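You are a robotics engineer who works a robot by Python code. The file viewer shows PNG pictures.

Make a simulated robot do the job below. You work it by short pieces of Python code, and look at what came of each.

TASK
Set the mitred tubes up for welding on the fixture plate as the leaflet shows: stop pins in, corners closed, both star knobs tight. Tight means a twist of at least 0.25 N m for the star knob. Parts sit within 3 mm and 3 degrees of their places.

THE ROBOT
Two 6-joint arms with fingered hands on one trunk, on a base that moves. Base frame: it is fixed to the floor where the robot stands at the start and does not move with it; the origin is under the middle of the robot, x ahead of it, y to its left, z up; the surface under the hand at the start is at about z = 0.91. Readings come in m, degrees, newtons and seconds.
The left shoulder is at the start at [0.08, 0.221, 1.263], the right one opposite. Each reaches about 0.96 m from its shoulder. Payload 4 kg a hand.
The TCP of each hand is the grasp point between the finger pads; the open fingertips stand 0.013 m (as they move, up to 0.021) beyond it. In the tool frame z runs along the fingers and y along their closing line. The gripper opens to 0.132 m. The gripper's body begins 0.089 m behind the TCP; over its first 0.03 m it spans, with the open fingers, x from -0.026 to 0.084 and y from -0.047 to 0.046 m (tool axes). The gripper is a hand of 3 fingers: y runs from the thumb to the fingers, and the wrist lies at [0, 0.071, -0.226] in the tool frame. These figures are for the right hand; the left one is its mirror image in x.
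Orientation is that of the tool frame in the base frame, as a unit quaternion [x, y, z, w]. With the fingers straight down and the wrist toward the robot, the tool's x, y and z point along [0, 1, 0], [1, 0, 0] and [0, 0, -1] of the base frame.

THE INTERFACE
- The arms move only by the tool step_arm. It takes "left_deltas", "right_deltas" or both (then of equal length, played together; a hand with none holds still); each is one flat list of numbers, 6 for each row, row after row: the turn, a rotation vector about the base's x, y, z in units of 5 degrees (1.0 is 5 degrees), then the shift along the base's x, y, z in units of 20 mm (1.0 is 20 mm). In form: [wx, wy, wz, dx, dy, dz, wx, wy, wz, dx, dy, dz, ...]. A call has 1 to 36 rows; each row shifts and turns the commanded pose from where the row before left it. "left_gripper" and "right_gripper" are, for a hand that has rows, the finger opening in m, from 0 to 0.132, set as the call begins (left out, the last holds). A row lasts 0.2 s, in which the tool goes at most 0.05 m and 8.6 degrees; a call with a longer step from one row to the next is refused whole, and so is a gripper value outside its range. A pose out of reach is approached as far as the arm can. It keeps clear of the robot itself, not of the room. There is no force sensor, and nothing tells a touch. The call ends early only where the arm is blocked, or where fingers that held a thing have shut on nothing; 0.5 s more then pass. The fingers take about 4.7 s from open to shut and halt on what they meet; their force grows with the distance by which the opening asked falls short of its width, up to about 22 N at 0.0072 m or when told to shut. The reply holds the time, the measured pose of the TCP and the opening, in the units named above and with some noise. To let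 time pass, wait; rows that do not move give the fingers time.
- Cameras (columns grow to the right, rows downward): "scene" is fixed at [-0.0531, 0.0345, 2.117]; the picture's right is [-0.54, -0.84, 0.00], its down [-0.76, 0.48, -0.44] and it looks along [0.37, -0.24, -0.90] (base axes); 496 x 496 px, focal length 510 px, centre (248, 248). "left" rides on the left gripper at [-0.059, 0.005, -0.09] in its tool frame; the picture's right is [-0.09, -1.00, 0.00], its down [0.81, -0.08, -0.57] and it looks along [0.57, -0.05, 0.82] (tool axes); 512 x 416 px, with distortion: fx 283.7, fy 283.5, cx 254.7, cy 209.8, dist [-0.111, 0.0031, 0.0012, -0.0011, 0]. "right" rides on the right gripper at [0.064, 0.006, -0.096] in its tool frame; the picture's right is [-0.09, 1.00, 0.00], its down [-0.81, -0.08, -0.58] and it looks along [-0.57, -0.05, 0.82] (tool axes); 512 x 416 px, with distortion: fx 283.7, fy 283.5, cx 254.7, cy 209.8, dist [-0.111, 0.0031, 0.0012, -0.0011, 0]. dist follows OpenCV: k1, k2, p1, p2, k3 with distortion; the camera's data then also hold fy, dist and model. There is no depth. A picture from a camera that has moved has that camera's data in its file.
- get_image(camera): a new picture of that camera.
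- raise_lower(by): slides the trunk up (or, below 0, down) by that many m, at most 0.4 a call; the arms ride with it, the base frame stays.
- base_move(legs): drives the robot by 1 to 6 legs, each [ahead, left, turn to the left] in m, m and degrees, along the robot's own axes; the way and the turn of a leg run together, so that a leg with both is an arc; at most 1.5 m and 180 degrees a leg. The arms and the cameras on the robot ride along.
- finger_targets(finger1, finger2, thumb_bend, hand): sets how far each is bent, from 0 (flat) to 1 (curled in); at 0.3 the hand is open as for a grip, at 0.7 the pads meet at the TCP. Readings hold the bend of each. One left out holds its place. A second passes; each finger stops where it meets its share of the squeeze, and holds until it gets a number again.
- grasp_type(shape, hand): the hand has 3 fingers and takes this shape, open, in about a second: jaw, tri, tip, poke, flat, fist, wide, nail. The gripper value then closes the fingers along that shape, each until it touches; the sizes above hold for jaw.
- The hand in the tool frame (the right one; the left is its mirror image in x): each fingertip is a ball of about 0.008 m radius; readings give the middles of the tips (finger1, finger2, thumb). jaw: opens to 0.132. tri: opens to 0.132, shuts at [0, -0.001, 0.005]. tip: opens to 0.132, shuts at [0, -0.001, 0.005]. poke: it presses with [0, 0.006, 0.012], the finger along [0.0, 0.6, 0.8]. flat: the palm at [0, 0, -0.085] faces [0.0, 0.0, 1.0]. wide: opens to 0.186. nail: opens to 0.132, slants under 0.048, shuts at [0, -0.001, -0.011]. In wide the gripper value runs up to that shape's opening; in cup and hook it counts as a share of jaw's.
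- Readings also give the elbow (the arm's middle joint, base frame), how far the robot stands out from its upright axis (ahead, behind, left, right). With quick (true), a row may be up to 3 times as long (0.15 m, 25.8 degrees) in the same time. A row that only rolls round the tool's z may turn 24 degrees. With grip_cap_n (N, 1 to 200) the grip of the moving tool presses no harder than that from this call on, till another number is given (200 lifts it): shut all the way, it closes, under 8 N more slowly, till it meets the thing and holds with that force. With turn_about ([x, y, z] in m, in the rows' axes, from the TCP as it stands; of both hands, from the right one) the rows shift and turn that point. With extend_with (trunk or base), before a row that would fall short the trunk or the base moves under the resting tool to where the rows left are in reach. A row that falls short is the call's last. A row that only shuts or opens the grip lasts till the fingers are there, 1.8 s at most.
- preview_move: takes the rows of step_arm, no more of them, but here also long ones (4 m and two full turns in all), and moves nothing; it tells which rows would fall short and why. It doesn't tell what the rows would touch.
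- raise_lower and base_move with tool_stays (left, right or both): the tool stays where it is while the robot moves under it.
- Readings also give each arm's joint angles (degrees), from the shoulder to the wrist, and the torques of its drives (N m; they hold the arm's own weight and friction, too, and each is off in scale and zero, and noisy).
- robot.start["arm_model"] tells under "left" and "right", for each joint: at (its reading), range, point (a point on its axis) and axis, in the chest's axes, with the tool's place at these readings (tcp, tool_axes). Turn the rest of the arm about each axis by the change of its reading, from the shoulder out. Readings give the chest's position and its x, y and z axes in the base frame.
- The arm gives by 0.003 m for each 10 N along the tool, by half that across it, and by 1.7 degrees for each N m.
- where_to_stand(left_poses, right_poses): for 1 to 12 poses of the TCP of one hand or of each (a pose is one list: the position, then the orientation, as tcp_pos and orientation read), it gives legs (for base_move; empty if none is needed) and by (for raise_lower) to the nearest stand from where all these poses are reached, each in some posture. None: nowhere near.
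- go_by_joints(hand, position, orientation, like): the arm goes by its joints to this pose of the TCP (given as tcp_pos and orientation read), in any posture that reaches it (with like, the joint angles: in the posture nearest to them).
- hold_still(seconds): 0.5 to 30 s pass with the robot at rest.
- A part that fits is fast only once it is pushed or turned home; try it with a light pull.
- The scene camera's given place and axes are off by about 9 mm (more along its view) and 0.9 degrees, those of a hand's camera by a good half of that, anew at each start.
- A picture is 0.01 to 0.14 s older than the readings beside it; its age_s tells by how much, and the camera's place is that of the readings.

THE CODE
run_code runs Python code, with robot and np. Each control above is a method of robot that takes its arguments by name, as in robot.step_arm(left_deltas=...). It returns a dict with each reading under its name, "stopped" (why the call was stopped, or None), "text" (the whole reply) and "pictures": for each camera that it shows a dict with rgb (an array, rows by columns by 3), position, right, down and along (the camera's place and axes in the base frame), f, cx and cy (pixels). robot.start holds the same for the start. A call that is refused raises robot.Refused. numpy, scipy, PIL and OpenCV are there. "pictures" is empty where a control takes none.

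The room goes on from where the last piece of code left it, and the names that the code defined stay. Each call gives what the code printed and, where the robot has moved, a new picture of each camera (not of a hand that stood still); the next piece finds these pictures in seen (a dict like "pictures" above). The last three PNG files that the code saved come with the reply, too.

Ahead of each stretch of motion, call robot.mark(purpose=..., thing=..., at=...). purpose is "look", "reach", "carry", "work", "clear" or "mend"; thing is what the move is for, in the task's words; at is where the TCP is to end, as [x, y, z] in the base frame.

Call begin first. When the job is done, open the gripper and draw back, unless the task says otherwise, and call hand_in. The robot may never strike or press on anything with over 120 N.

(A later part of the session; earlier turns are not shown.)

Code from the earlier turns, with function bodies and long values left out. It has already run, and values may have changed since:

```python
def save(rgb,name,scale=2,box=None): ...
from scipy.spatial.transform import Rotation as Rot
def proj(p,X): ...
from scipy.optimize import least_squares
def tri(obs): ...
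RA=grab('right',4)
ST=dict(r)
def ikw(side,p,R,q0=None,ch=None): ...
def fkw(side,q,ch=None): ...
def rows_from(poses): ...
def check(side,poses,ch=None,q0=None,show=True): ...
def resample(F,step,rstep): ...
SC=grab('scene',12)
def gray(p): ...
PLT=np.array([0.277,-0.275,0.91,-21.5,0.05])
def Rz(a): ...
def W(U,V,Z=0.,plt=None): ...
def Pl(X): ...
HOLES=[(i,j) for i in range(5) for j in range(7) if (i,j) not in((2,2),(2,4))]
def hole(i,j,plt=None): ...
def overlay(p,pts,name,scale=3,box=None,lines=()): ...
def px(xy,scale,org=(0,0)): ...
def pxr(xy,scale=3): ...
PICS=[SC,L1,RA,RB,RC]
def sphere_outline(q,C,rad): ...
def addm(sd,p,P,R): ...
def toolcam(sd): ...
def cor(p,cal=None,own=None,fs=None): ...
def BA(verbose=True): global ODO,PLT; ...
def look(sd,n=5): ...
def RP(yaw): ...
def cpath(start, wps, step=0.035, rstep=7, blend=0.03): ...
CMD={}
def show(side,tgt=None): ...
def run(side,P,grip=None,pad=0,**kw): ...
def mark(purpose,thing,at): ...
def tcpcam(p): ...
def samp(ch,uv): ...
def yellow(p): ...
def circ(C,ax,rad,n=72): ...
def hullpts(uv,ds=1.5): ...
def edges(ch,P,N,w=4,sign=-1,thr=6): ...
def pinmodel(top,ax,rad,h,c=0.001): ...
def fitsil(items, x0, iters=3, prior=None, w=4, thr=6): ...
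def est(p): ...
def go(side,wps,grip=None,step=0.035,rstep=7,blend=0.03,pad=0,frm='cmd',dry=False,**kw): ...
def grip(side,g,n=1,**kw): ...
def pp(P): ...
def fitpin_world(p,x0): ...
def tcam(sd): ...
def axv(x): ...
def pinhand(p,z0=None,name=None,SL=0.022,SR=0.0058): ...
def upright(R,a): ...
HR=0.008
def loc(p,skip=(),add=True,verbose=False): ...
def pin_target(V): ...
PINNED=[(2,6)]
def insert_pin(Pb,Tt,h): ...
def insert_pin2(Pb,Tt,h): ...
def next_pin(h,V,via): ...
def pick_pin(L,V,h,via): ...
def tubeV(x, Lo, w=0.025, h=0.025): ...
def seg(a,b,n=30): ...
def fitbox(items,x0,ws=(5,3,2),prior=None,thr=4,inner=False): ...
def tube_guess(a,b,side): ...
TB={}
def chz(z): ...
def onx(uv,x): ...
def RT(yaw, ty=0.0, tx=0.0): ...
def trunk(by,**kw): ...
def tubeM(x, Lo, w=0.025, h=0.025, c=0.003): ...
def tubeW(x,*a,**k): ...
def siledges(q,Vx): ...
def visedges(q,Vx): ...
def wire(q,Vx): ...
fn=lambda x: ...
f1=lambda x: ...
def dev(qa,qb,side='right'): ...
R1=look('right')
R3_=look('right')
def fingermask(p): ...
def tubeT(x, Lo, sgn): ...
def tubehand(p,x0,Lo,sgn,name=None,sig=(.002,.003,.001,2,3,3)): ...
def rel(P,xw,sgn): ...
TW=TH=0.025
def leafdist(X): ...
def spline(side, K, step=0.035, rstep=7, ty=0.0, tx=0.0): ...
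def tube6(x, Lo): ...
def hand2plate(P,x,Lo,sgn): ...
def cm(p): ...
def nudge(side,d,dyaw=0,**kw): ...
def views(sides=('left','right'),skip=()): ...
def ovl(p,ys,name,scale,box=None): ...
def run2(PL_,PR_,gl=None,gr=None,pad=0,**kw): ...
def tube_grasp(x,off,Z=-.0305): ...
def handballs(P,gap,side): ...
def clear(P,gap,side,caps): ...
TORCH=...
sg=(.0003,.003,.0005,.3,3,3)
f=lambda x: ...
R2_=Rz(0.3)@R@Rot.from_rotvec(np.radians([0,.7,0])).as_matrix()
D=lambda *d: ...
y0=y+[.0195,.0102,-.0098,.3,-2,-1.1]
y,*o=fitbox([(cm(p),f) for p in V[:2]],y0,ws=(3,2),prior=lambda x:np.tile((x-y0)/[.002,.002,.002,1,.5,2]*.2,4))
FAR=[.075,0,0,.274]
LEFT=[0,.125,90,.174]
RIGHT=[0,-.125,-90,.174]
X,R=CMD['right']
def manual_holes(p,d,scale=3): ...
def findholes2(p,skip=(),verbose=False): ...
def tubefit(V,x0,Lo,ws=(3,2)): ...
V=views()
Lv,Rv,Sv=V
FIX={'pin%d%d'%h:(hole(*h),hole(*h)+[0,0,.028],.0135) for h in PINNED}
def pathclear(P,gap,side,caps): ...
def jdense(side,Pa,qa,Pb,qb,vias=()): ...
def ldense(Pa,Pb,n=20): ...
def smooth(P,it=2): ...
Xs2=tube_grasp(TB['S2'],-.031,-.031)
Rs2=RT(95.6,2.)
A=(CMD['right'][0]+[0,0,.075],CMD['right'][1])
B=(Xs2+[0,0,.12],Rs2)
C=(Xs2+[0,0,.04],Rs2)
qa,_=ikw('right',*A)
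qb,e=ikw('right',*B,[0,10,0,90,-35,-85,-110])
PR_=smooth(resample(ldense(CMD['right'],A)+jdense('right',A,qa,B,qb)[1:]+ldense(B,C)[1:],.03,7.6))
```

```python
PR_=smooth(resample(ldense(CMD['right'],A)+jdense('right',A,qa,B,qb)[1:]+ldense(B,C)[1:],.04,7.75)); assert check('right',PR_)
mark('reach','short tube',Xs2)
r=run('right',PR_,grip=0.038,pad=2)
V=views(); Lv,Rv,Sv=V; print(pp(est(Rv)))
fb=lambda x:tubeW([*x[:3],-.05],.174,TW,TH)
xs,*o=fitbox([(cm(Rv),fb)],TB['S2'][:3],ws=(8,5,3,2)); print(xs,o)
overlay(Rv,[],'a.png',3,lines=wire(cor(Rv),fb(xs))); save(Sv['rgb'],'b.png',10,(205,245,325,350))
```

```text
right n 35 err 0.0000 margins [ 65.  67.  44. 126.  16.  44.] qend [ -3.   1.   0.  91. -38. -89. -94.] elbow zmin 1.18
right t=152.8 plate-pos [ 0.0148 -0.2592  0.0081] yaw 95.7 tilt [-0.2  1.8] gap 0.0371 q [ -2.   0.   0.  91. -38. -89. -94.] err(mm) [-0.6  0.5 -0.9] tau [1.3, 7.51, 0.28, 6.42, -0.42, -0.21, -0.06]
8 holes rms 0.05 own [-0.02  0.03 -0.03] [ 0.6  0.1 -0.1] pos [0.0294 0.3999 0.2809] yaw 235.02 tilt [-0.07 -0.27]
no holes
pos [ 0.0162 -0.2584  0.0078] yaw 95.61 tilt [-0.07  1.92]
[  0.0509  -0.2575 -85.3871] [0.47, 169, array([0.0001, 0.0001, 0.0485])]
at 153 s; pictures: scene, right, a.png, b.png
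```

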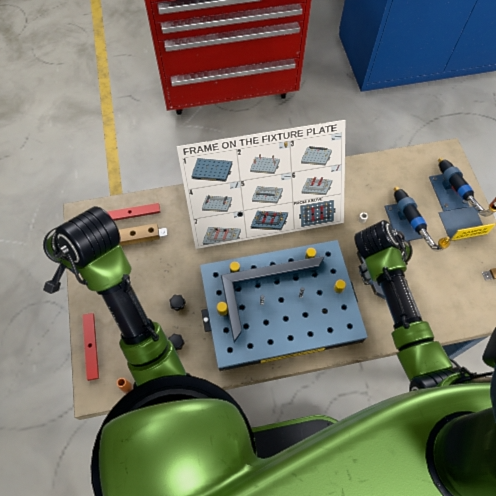

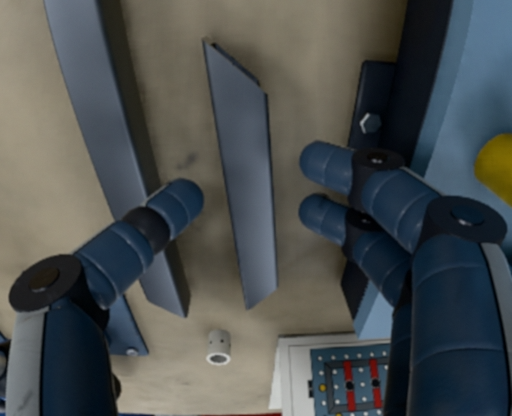

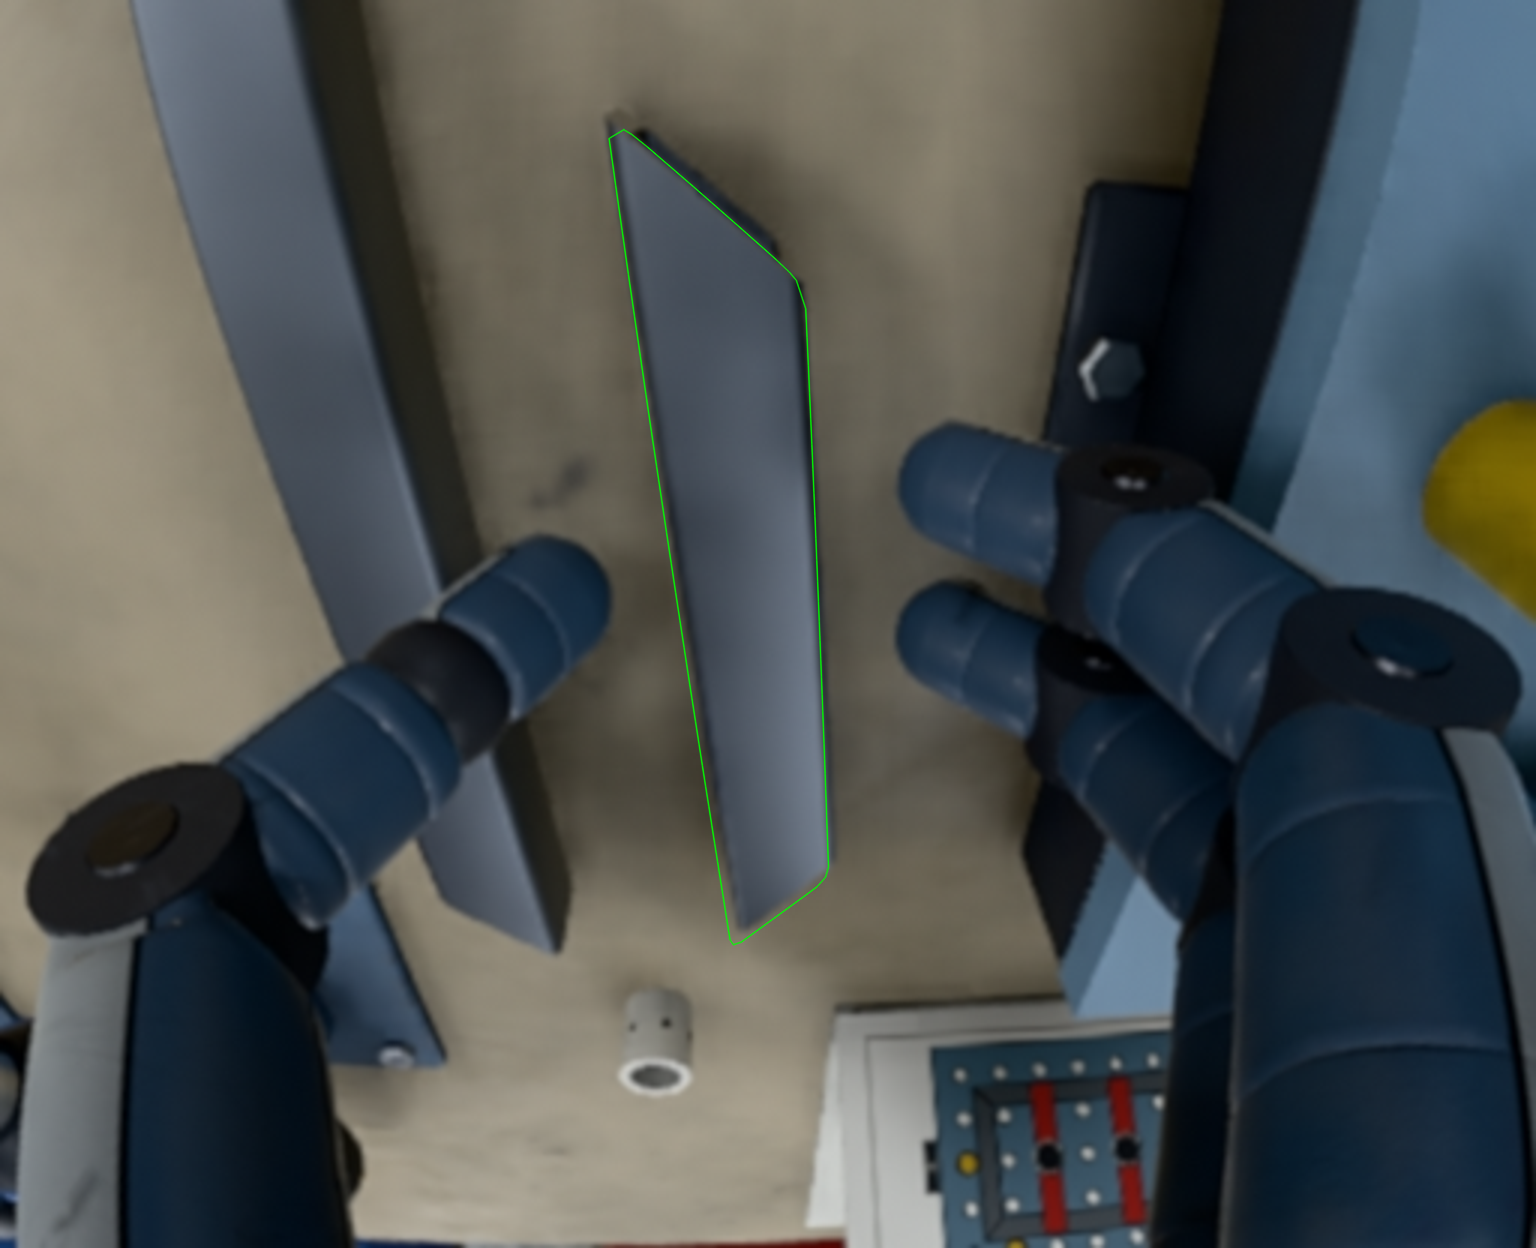

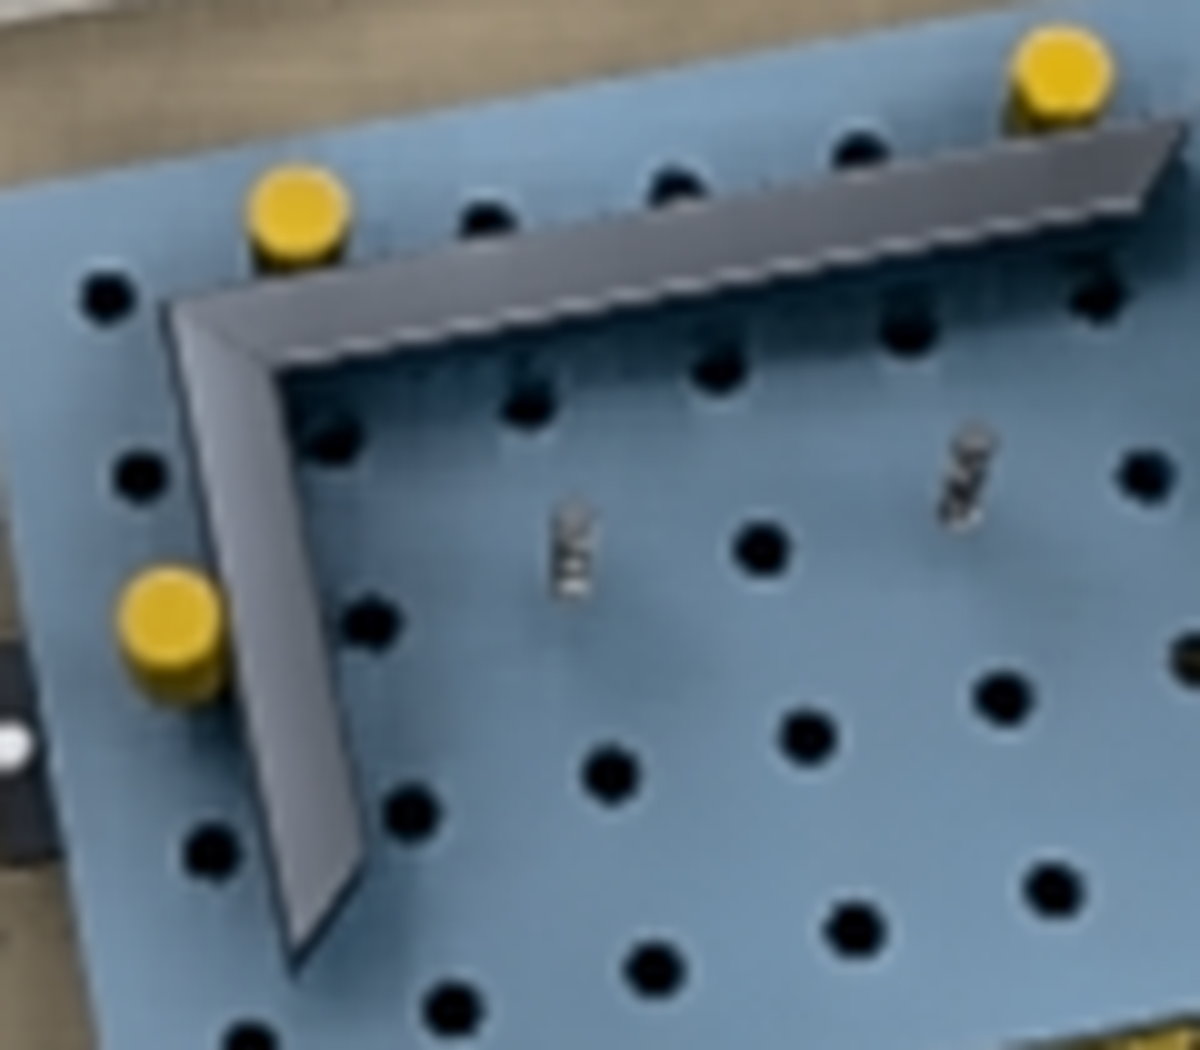

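```python
xs,*o=fitbox([(cm(Rv),fb)],[.047,-.2565,-84.5],ws=(2.5,2)); print(xs,o); RS2=Rv
d=Pl(tube_grasp(xs,-.030,-.0315))-Pl(est(Rv)[0]); print(d)
nudge('right',[(d[0],d[1],-.015),d],step=.012,pad=1)
Ra=look('right'); print(pp(est(Ra)))
xs2,*o=fitbox([(cm(Ra),fb)],xs,ws=(4,2.5,2)); print(xs2,o)
overlay(Ra,[],'a.png',2,lines=wire(cor(Ra),fb(xs2)))
grip('right',0.0); assert .019<ST['right_finger_gap']<.026
Rb=look('right')
mark('carry','short tube',W(-.03,-.125,.019))
nudge('right',[(0,0,.03)],step=.009)
Rc=look('right')
x0=rel(est(Ra),[*xs2,-.05],-1); x0[1]=0; print(x0)
xa=tubehand(Rb,x0,.174,-1,sig=sg); xb=tubehand(Rc,x0,.174,-1,'b.png',sig=sg)
```

```text
[  0.0477  -0.2574 -85.1044] [0.35, 173, array([0.0001, 0.    , 0.0463])]
[ 0.0016 -0.0015 -0.0393]
right n 4 err 0.0000 margins [105.  67.  57. 126.  26.  78.] qend [ -2.   2.   0.  82. -38. -84. -90.] elbow zmin 1.18
right t=154.3 plate-pos [ 0.0167 -0.2611 -0.0288] yaw 95.7 tilt [-0.2  1.8] gap 0.0371 q [ -2.   2.   0.  84. -38. -84. -90.] err(mm) [-0.3  0.2  1.5] tau [1.14, 7.99, 0.24, 6.25, -0.45, -0.19, 0.0]
pos [ 0.0204 -0.2607 -0.0301] yaw 95.67 tilt [-0.18  1.84]
[  0.0489  -0.2582 -85.3757] [0.38, 171, array([0.    , 0.    , 0.0406])]
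right t=155.7 plate-pos [ 0.0166 -0.2607 -0.0299] yaw 95.7 tilt [-0.1  2. ] gap 0.0223 q [ -2.   2.   0.  84. -38. -84. -90.] err(mm) [-0.4  0.6  0.4] tau [1.54, 8.76, 0.25, 6.95, -0.58, -0.16, -0.05]
[[0.012, 0.0192, 0.0051], [-0.0127, 0.0187, 0.0052], [0.0003, -0.0171, 0.0026]]
right n 4 err 0.0000 margins [105.  68.  59. 126.  27.  79.] qend [ -2.   2.   0.  88. -38. -88. -93.] elbow zmin 1.18
right t=157.0 plate-pos [ 0.0179 -0.2616  0.0003] yaw 95.6 tilt [-0.2  1.9] gap 0.0218 q [ -2.   1.   0.  89. -38. -88. -93.] err(mm) [ 0.9 -0.3  0.6] tau [1.17, 9.85, 0.2, 7.8, -0.63, -0.22, -0.02]
[-0.0286  0.      0.0074  1.8514 -0.0104  1.0448]
in hand [-0.0286 -0.0002  0.0104  1.383  -2.7458 -0.416 ] [0.31, 205, array([0.0001, 0.    , 0.0002, 0.2456, 0.1572, 0.047 ])]
in hand [-0.0287 -0.0004  0.0121  2.1856  0.1363 -0.3545] [0.28, 208, array([0.0001, 0.    , 0.0002, 0.2194, 0.1548, 0.0441])]
at 157 s; pictures: scene, right, a.png, b.png
```

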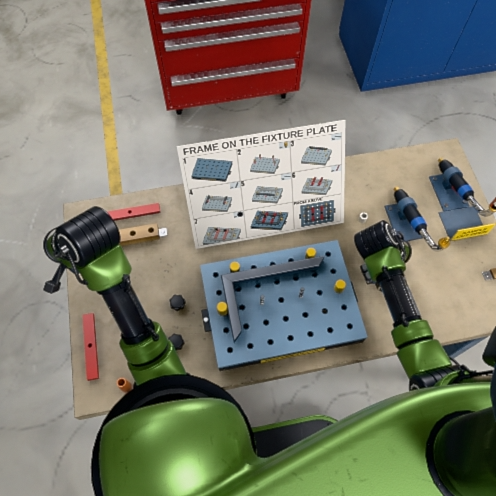

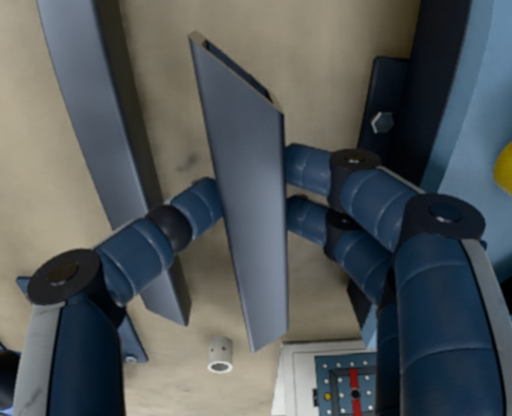

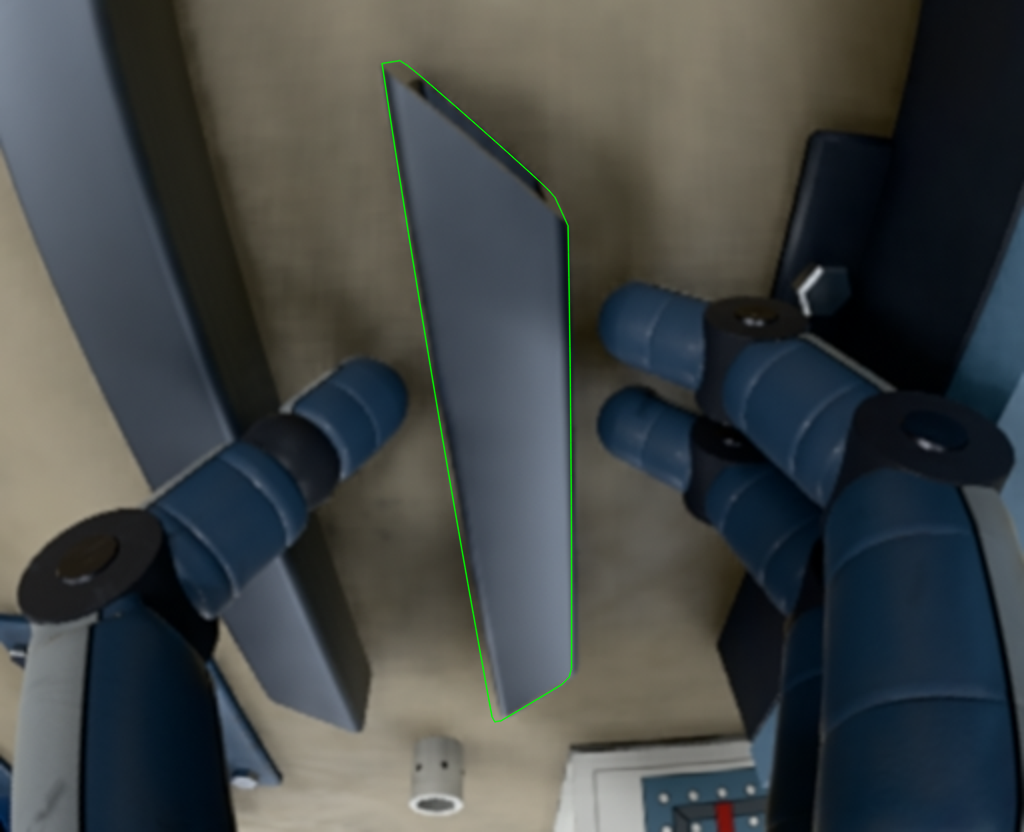

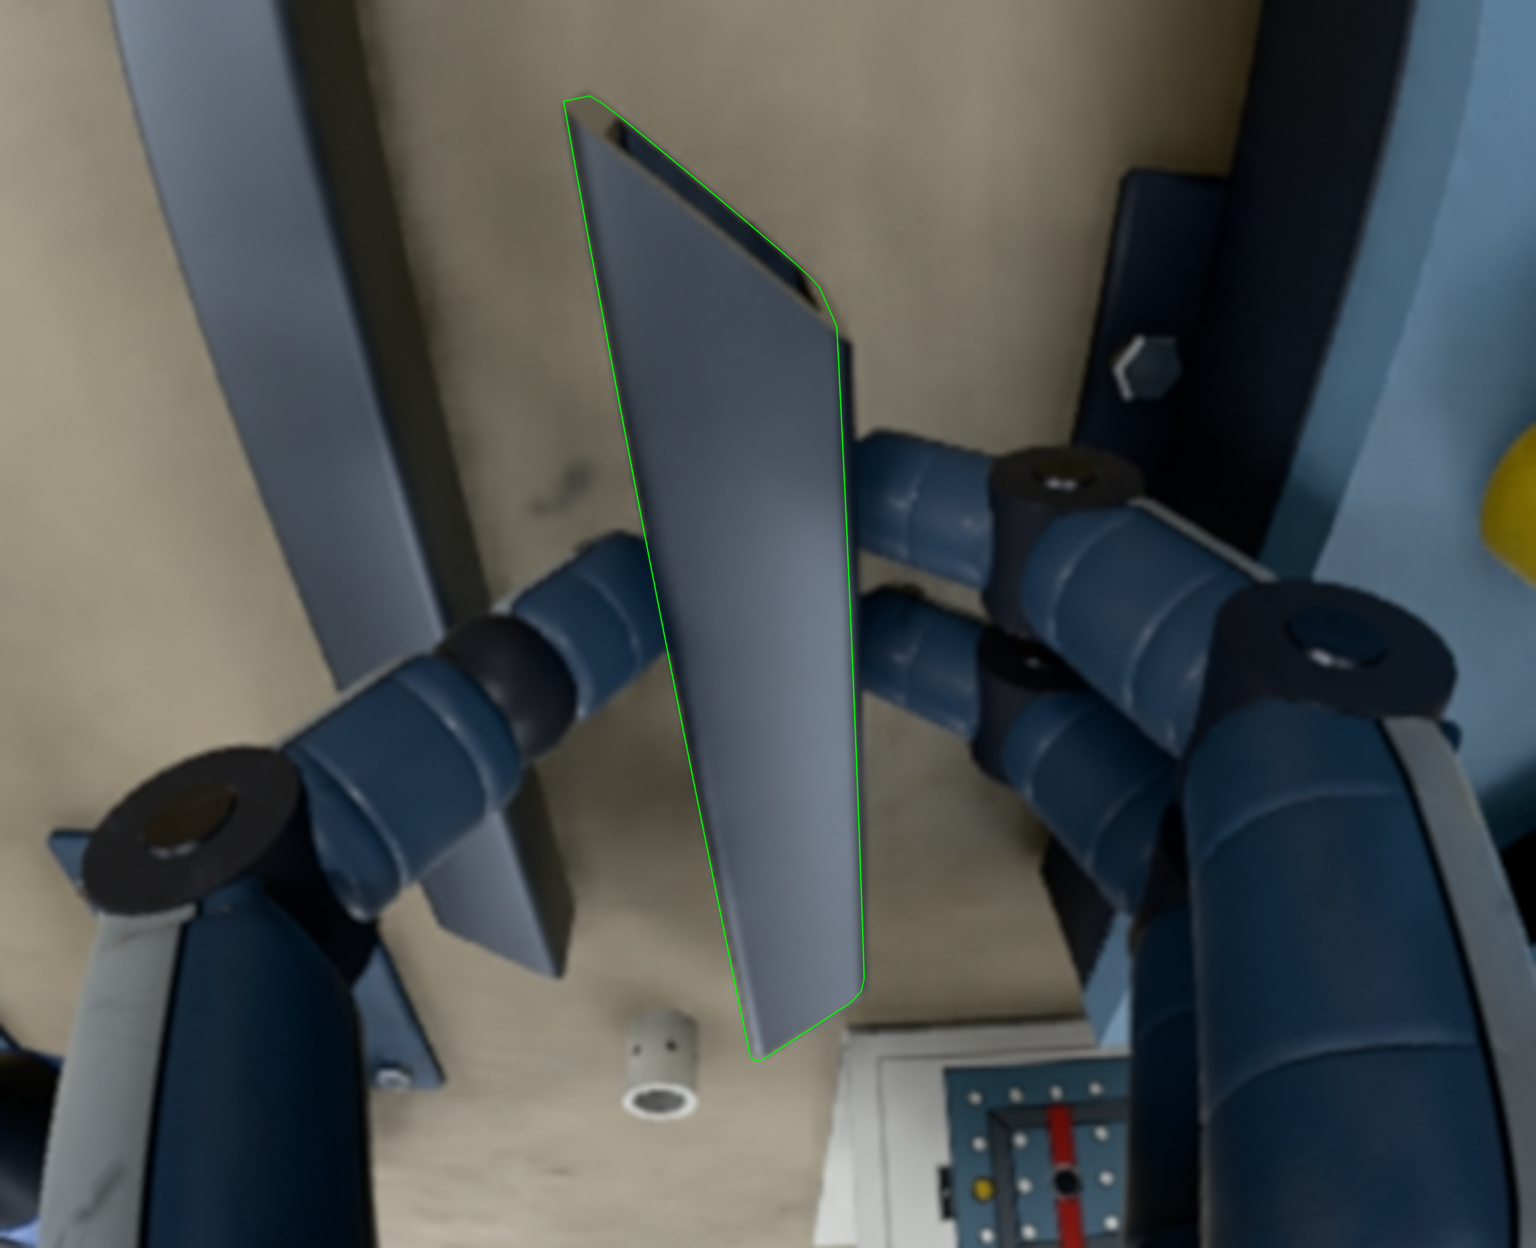

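```python
xS2=np.array([-.029,0,.009,1.85,2.9,0.])
CMD['right']=(W(.018,-.261,0),CMD['right'][1])
PR_=spline('right',[(.018,-.261,0,95.6,2,0),(.008,-.25,.066,94.5,2,-1.5),(-.02,-.19,.08,92,2,-2.9),(-.048,-.121,.073,90,2,-2.9),(-.05,-.117,.055,90,2,-2.9),(-.05,-.117,.029,90,2,-2.9)],step=.018)
assert check('right',PR_); pathclear(PR_,.022,'right',{**FIX,**TORCH})
r=run('right',PR_,pad=2)
V=views(); Lv,Rv,Sv=V; PICS.append(Rv)
y0=hand2plate(est(Rv),xS2,.174,-1); print(y0)
f=lambda x:tube6(x,.174)
y,*o=fitbox([(cm(p),f) for p in V],y0,ws=(2.5,2),prior=lambda x:np.tile((x-y0)/[.002,.002,.001,1,.3,1]*.2,4)); print(y,o)
overlay(Sv,[],'a.png',8,(260,220,390,340),lines=wire(cor(Sv),f(y)));overlay(Rv,[],'c.png',3,lines=wire(cor(Rv),f(y0)));
```

```text
right n 16 err 0.0000 margins [ 80.  62.  39. 125.   2.  75.] qend [ -27.   -4.    0.  100.  -37. -108.  -70.] elbow zmin 1.17
{'pin26': 0.0277} leaf 0.167
right t=160.7 plate-pos [-0.0519 -0.1171  0.0311] yaw 90.2 tilt [2.8 2.3] gap 0.0215 q [ -27.   -5.    0.  101.  -37. -108.  -71.] err(mm) [-1.9 -0.1  2.1] tau [1.25, 6.58, 0.35, 6.94, -0.58, -0.22, 0.08]
6 holes rms 0.03 own [-0.02  0.03 -0.  ] [0.4 0.3 0.2] pos [0.0295 0.3998 0.2807] yaw 235.00 tilt [-0.07 -0.27]
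4 holes rms 0.16 own [ 0.1  -0.05  0.04] [-0.3  1.9 -0.9] pos [-0.0507 -0.1164  0.0301] yaw 90.22 tilt [2.73 2.1 ]
[ -0.0213  -0.116    0.0225 -89.8225   0.2457  -0.1627]
[ -0.0218  -0.1164   0.0235 -89.9783  -2.3319  -0.6813] [0.27, 265, array([0.0001, 0.    , 0.0002, 0.0501, 0.2301, 0.2281])]
at 161 s; pictures: scene, right, a.png, c.png
```

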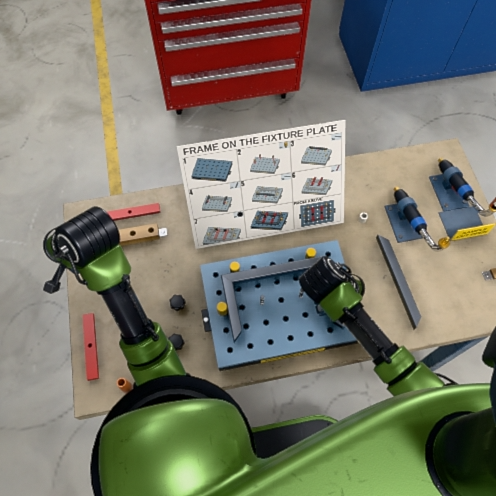

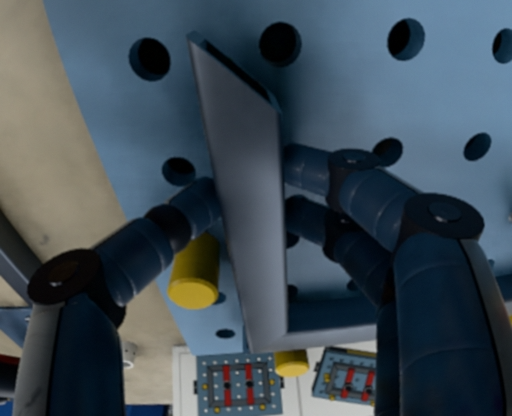

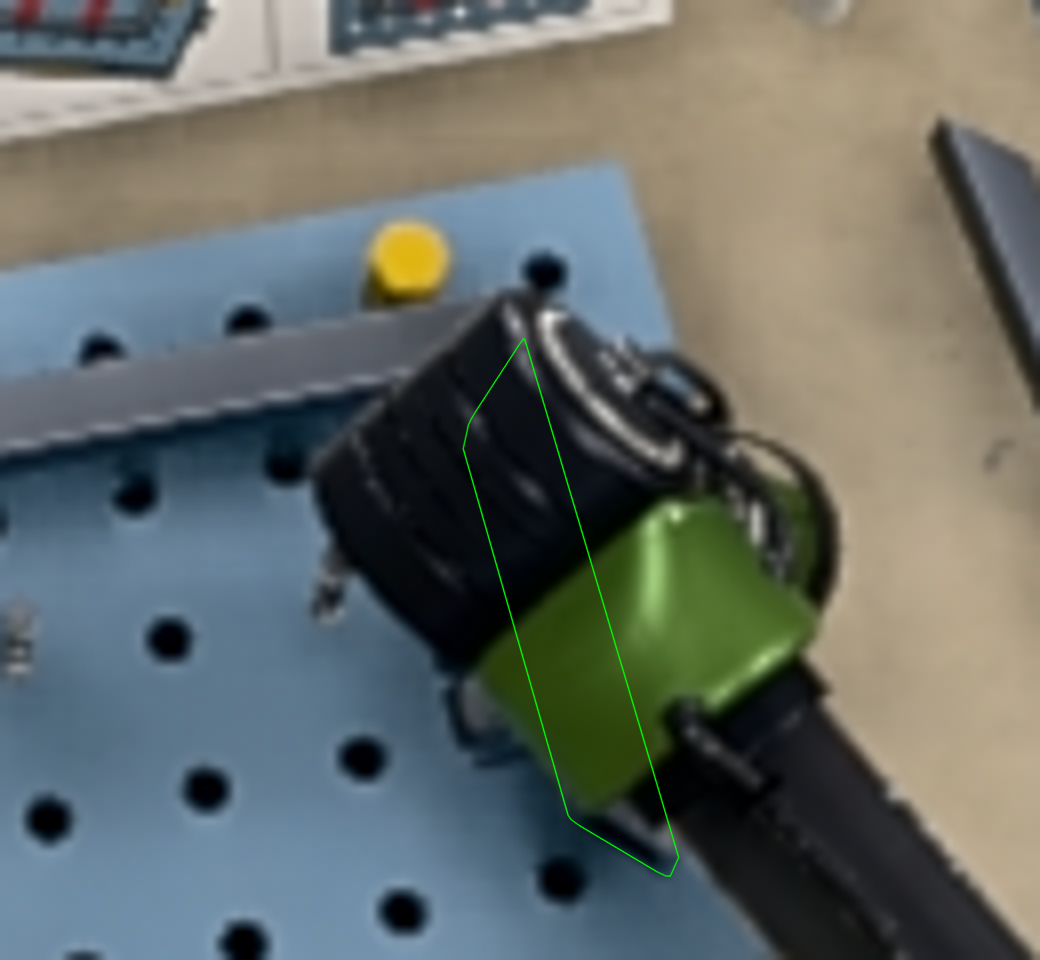

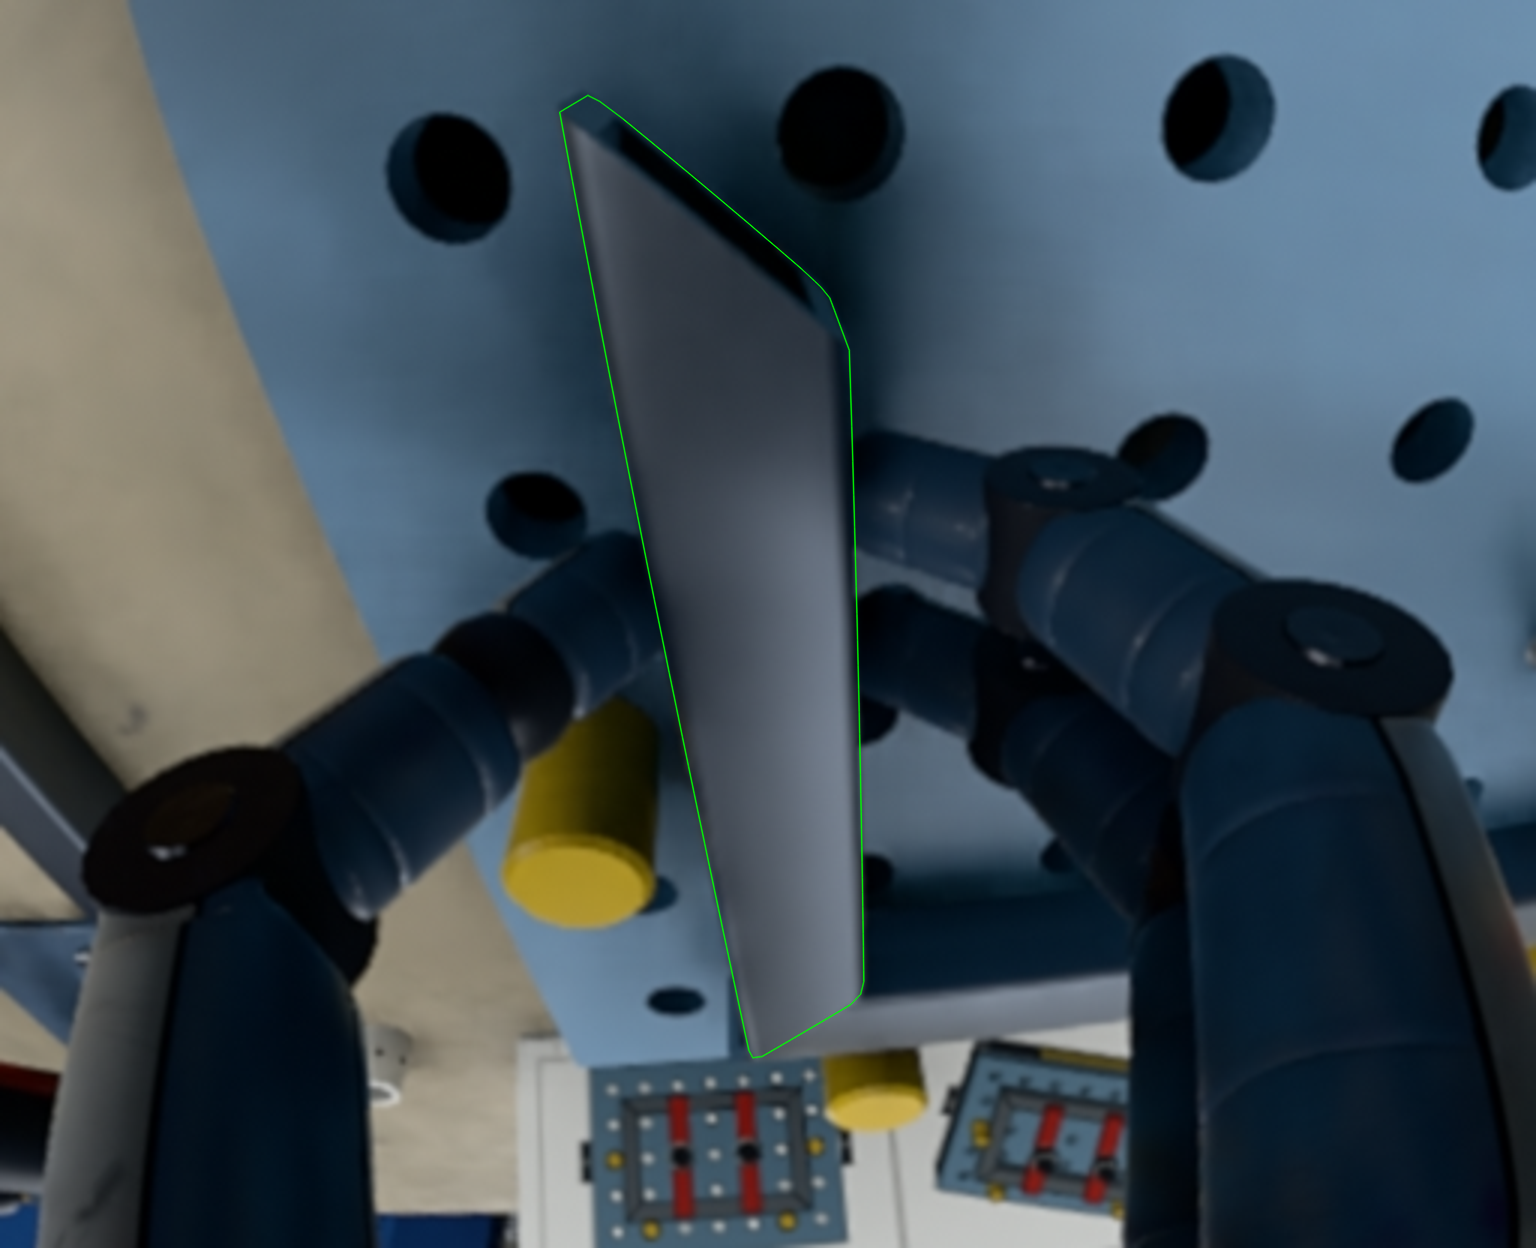

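```python
nudge('right',[(.012,-.0085,-.009),(.0215,-.0091,-.0108)],-0.1,step=.004,blend=.003,pad=2)
V=views(); Lv,Rv,Sv=V; PICS.append(Rv)
y0=hand2plate(est(Rv),xS2,.174,-1); print(y0); tubefit([Rv],RIGHT,.174,(2.5,2))
ovl(Rv,[RIGHT,FAR],'c.png',3); save(Rv['rgb'],'b.png',10,(210,300,330,400))
```

```text
right n 8 err 0.0000 margins [ 80.  62.  48. 127.   7. 101.] qend [ -24.   -2.    0.   95.  -37. -105.  -71.] elbow zmin 1.17
right t=162.8 plate-pos [-0.0287 -0.1261  0.0196] yaw 90.2 tilt [2.8 2.3] gap 0.0216 q [ -24.   -2.    0.   96.  -37. -105.  -72.] err(mm) [-0.2 -0.   1.4] tau [1.49, 7.84, 0.35, 6.97, -0.67, -0.23, 0.07]
6 holes rms 0.04 own [-0.01  0.03 -0.02] [0.5 0.2 0.1] pos [0.0295 0.4    0.2805] yaw 235.02 tilt [-0.09 -0.27]
3 holes rms 0.10 own [-0.01  0.04  0.  ] [-0.4 -0.4 -0.7] pos [-0.0282 -0.1252  0.0199] yaw 90.29 tilt [2.72 2.24]
[  0.0012  -0.1247   0.0123 -89.7518   0.3803  -0.1702]
tube [  0.0005  -0.1251 -89.9503] [0.25, 131, array([0.    , 0.    , 0.0392])]
at 163 s; pictures: scene, right, c.png, b.png
```

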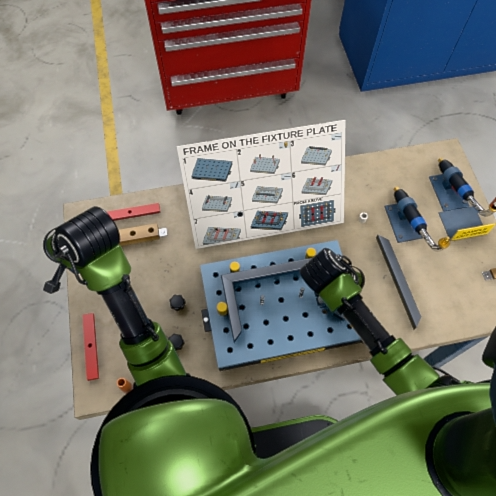

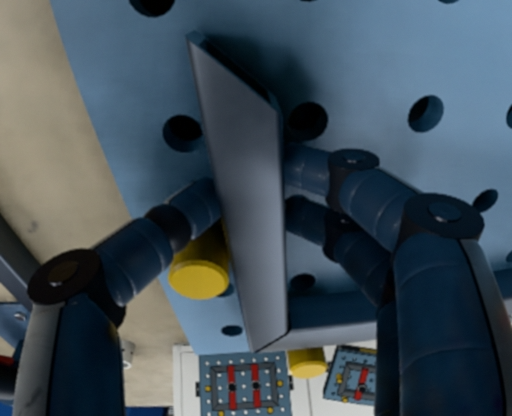

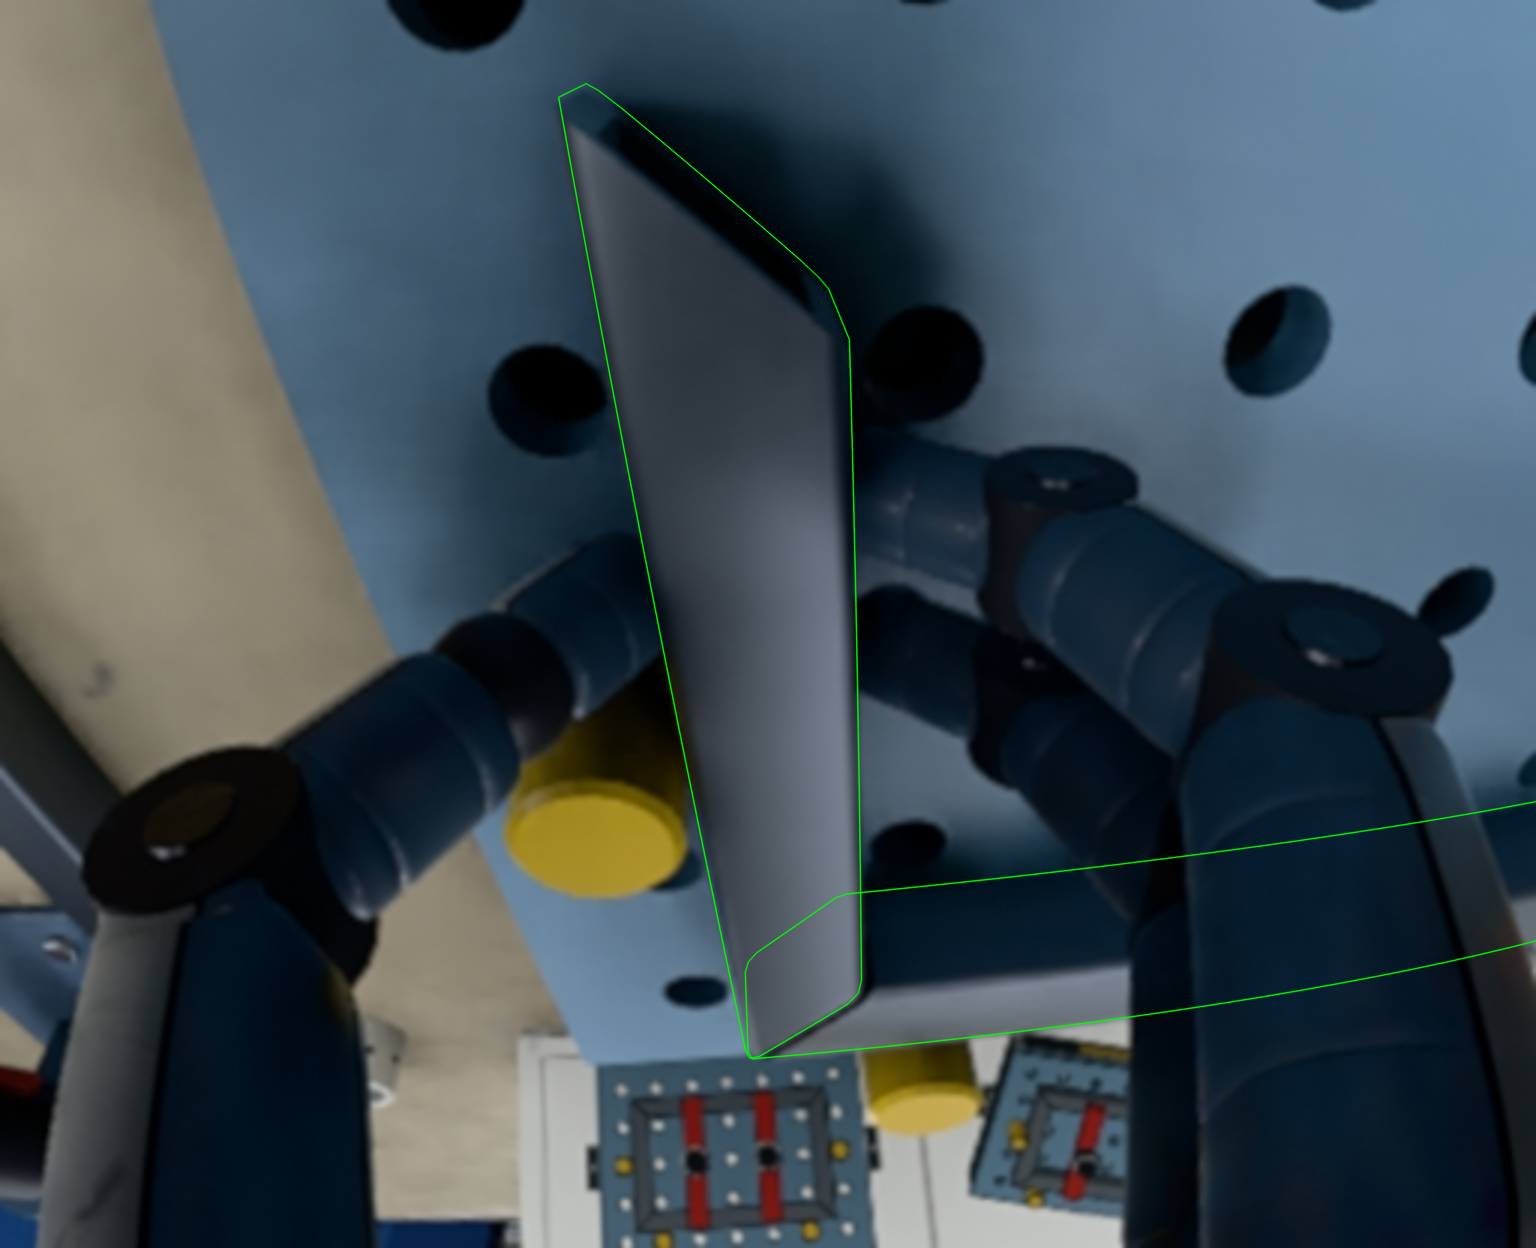

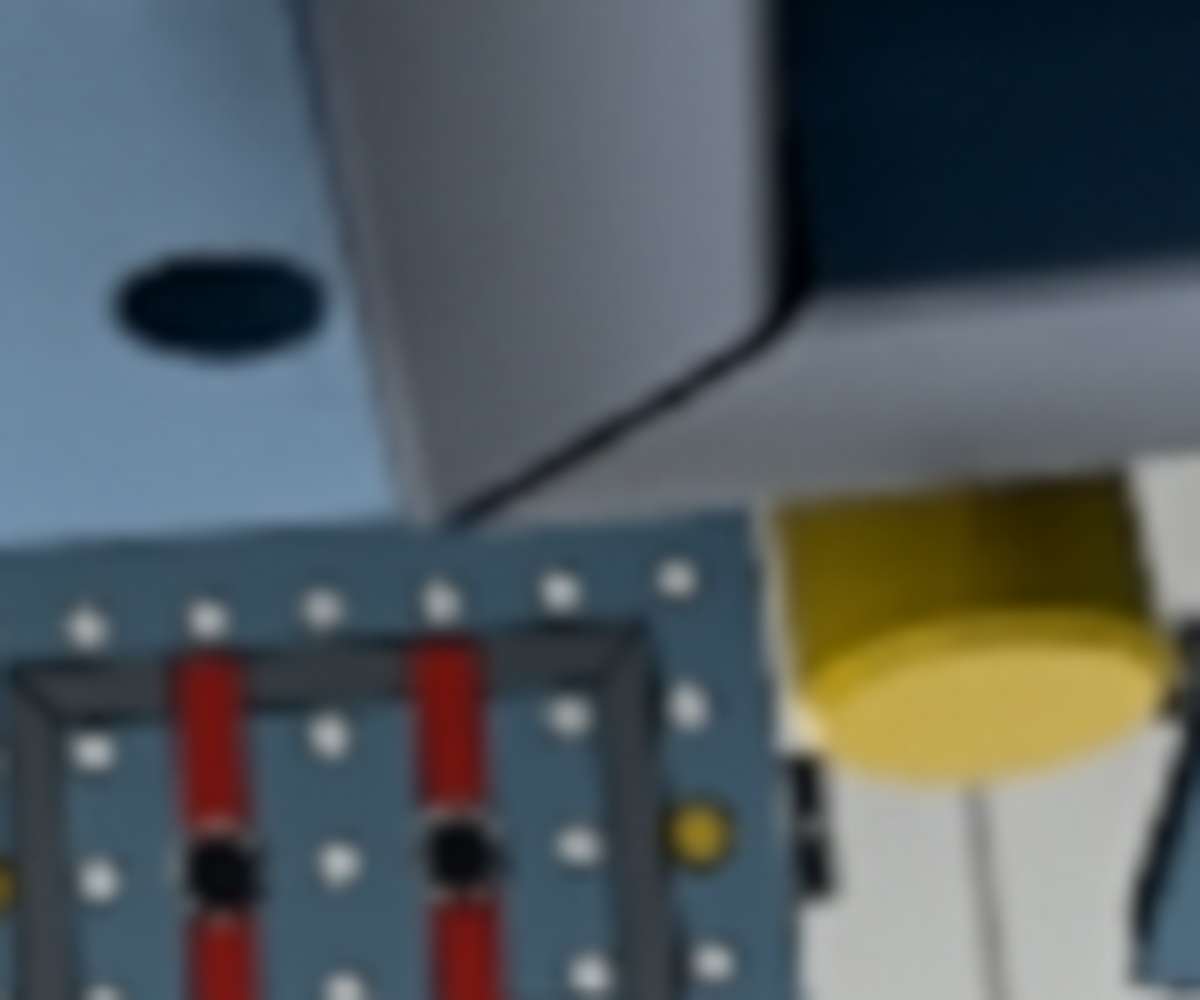

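```python
nudge('right',[(.0015,0,-.0007)],step=.002,pad=1)
Rv=look('right'); loc(Rv,skip=PINNED,add=False); im1=Rv['rgb'][300:380,220:320]
X,R=CMD['right']; mark('clear','short tube',X+[0,0,.07])
grip('right',0.038)
V=views(); Lv,Rv,Sv=V; PICS.append(Rv); tubefit([Rv],RIGHT,.174,(3,2))
save(np.concatenate([im1,Rv['rgb'][300:380,220:320]],1),'b.png',7)
xl2,*o=fitbox([(cm(p),lambda x:tubeW([*x,-.05],.273,TW,TH)) for p in(RS2,Ra,Rc)],TB['L2'][:3],ws=(3,2)); print(xl2,o,TB['L2'])
for nm,ob in(('tip',[(R3_,(492,79)),(SC,px((1341,716),3)),(RA,px((668,905),3))]),('collar',[(R3_,(468,70)),(R1,(487,79)),(SC,px((1332,730),3)),(RA,px((671,878),3))])):
    print(nm,Pl(tri([(cor(p),u) for p,u in ob])))
cl=lambda p:[proj(cor(p),seg(a,b)) for a,b,_ in TORCH.values()]
overlay(R3_,[],'a.png',5,(280,0,512,130),lines=cl(R3_)); overlay(RA,[],'c.png',8,(200,240,340,320),lines=cl(RA));
```

```text
right n 1 err 0.0000 margins [ 83.  64.  52. 127.  10. 101.] qend [ -24.   -2.    0.   95.  -37. -105.  -71.] elbow zmin 1.17
right t=163.4 plate-pos [-0.027  -0.1246  0.0191] yaw 90.2 tilt [2.8 2.3] gap 0.0216 q [ -24.   -2.    0.   96.  -37. -105.  -72.] err(mm) [-0.   1.5  1.6] tau [1.76, 7.8, 0.43, 6.12, -0.48, 0.01, 0.11]
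3 holes rms 0.13 own [0.13 0.07 0.01] [-1.4 -0.3 -0.4] pos [-0.0269 -0.1249  0.0197] yaw 90.26 tilt [2.78 2.22]
right t=164.6 plate-pos [-0.0261 -0.1252  0.0176] yaw 90.3 tilt [2.8 2.2] gap 0.0386 q [ -24.   -2.    0.   96.  -37. -105.  -72.] err(mm) [0.9 0.9 0.1] tau [0.81, 7.62, 0.3, 5.94, -0.36, -0.27, 0.02]
[[0.0118, 0.0264, 0.0047], [-0.0122, 0.0276, 0.0049], [0.0, -0.0281, 0.0038]]
7 holes rms 0.04 own [-0.02  0.03 -0.01] [0.4 0.2 0.1] pos [0.0294 0.4    0.2808] yaw 235.01 tilt [-0.06 -0.27]
3 holes rms 0.05 own [ 0.    0.02 -0.01] [-1.2 -0.  -0.9] pos [-0.0262 -0.1245  0.0188] yaw 90.27 tilt [2.92 2.2 ]
tube [  0.001   -0.1256 -89.2888] [0.35, 123, array([0.0001, 0.    , 0.0433])]
[ 0.0058 -0.324  92.8504] [0.27, 330, array([0.0001, 0.    , 0.0172])] [ 0.0062 -0.3244 93.146   0.2731]
tip [ 0.0241 -0.3995  0.1407]
collar [ 0.0247 -0.4003  0.1154]
at 165 s; pictures: scene, right, b.png, a.png, c.png
```

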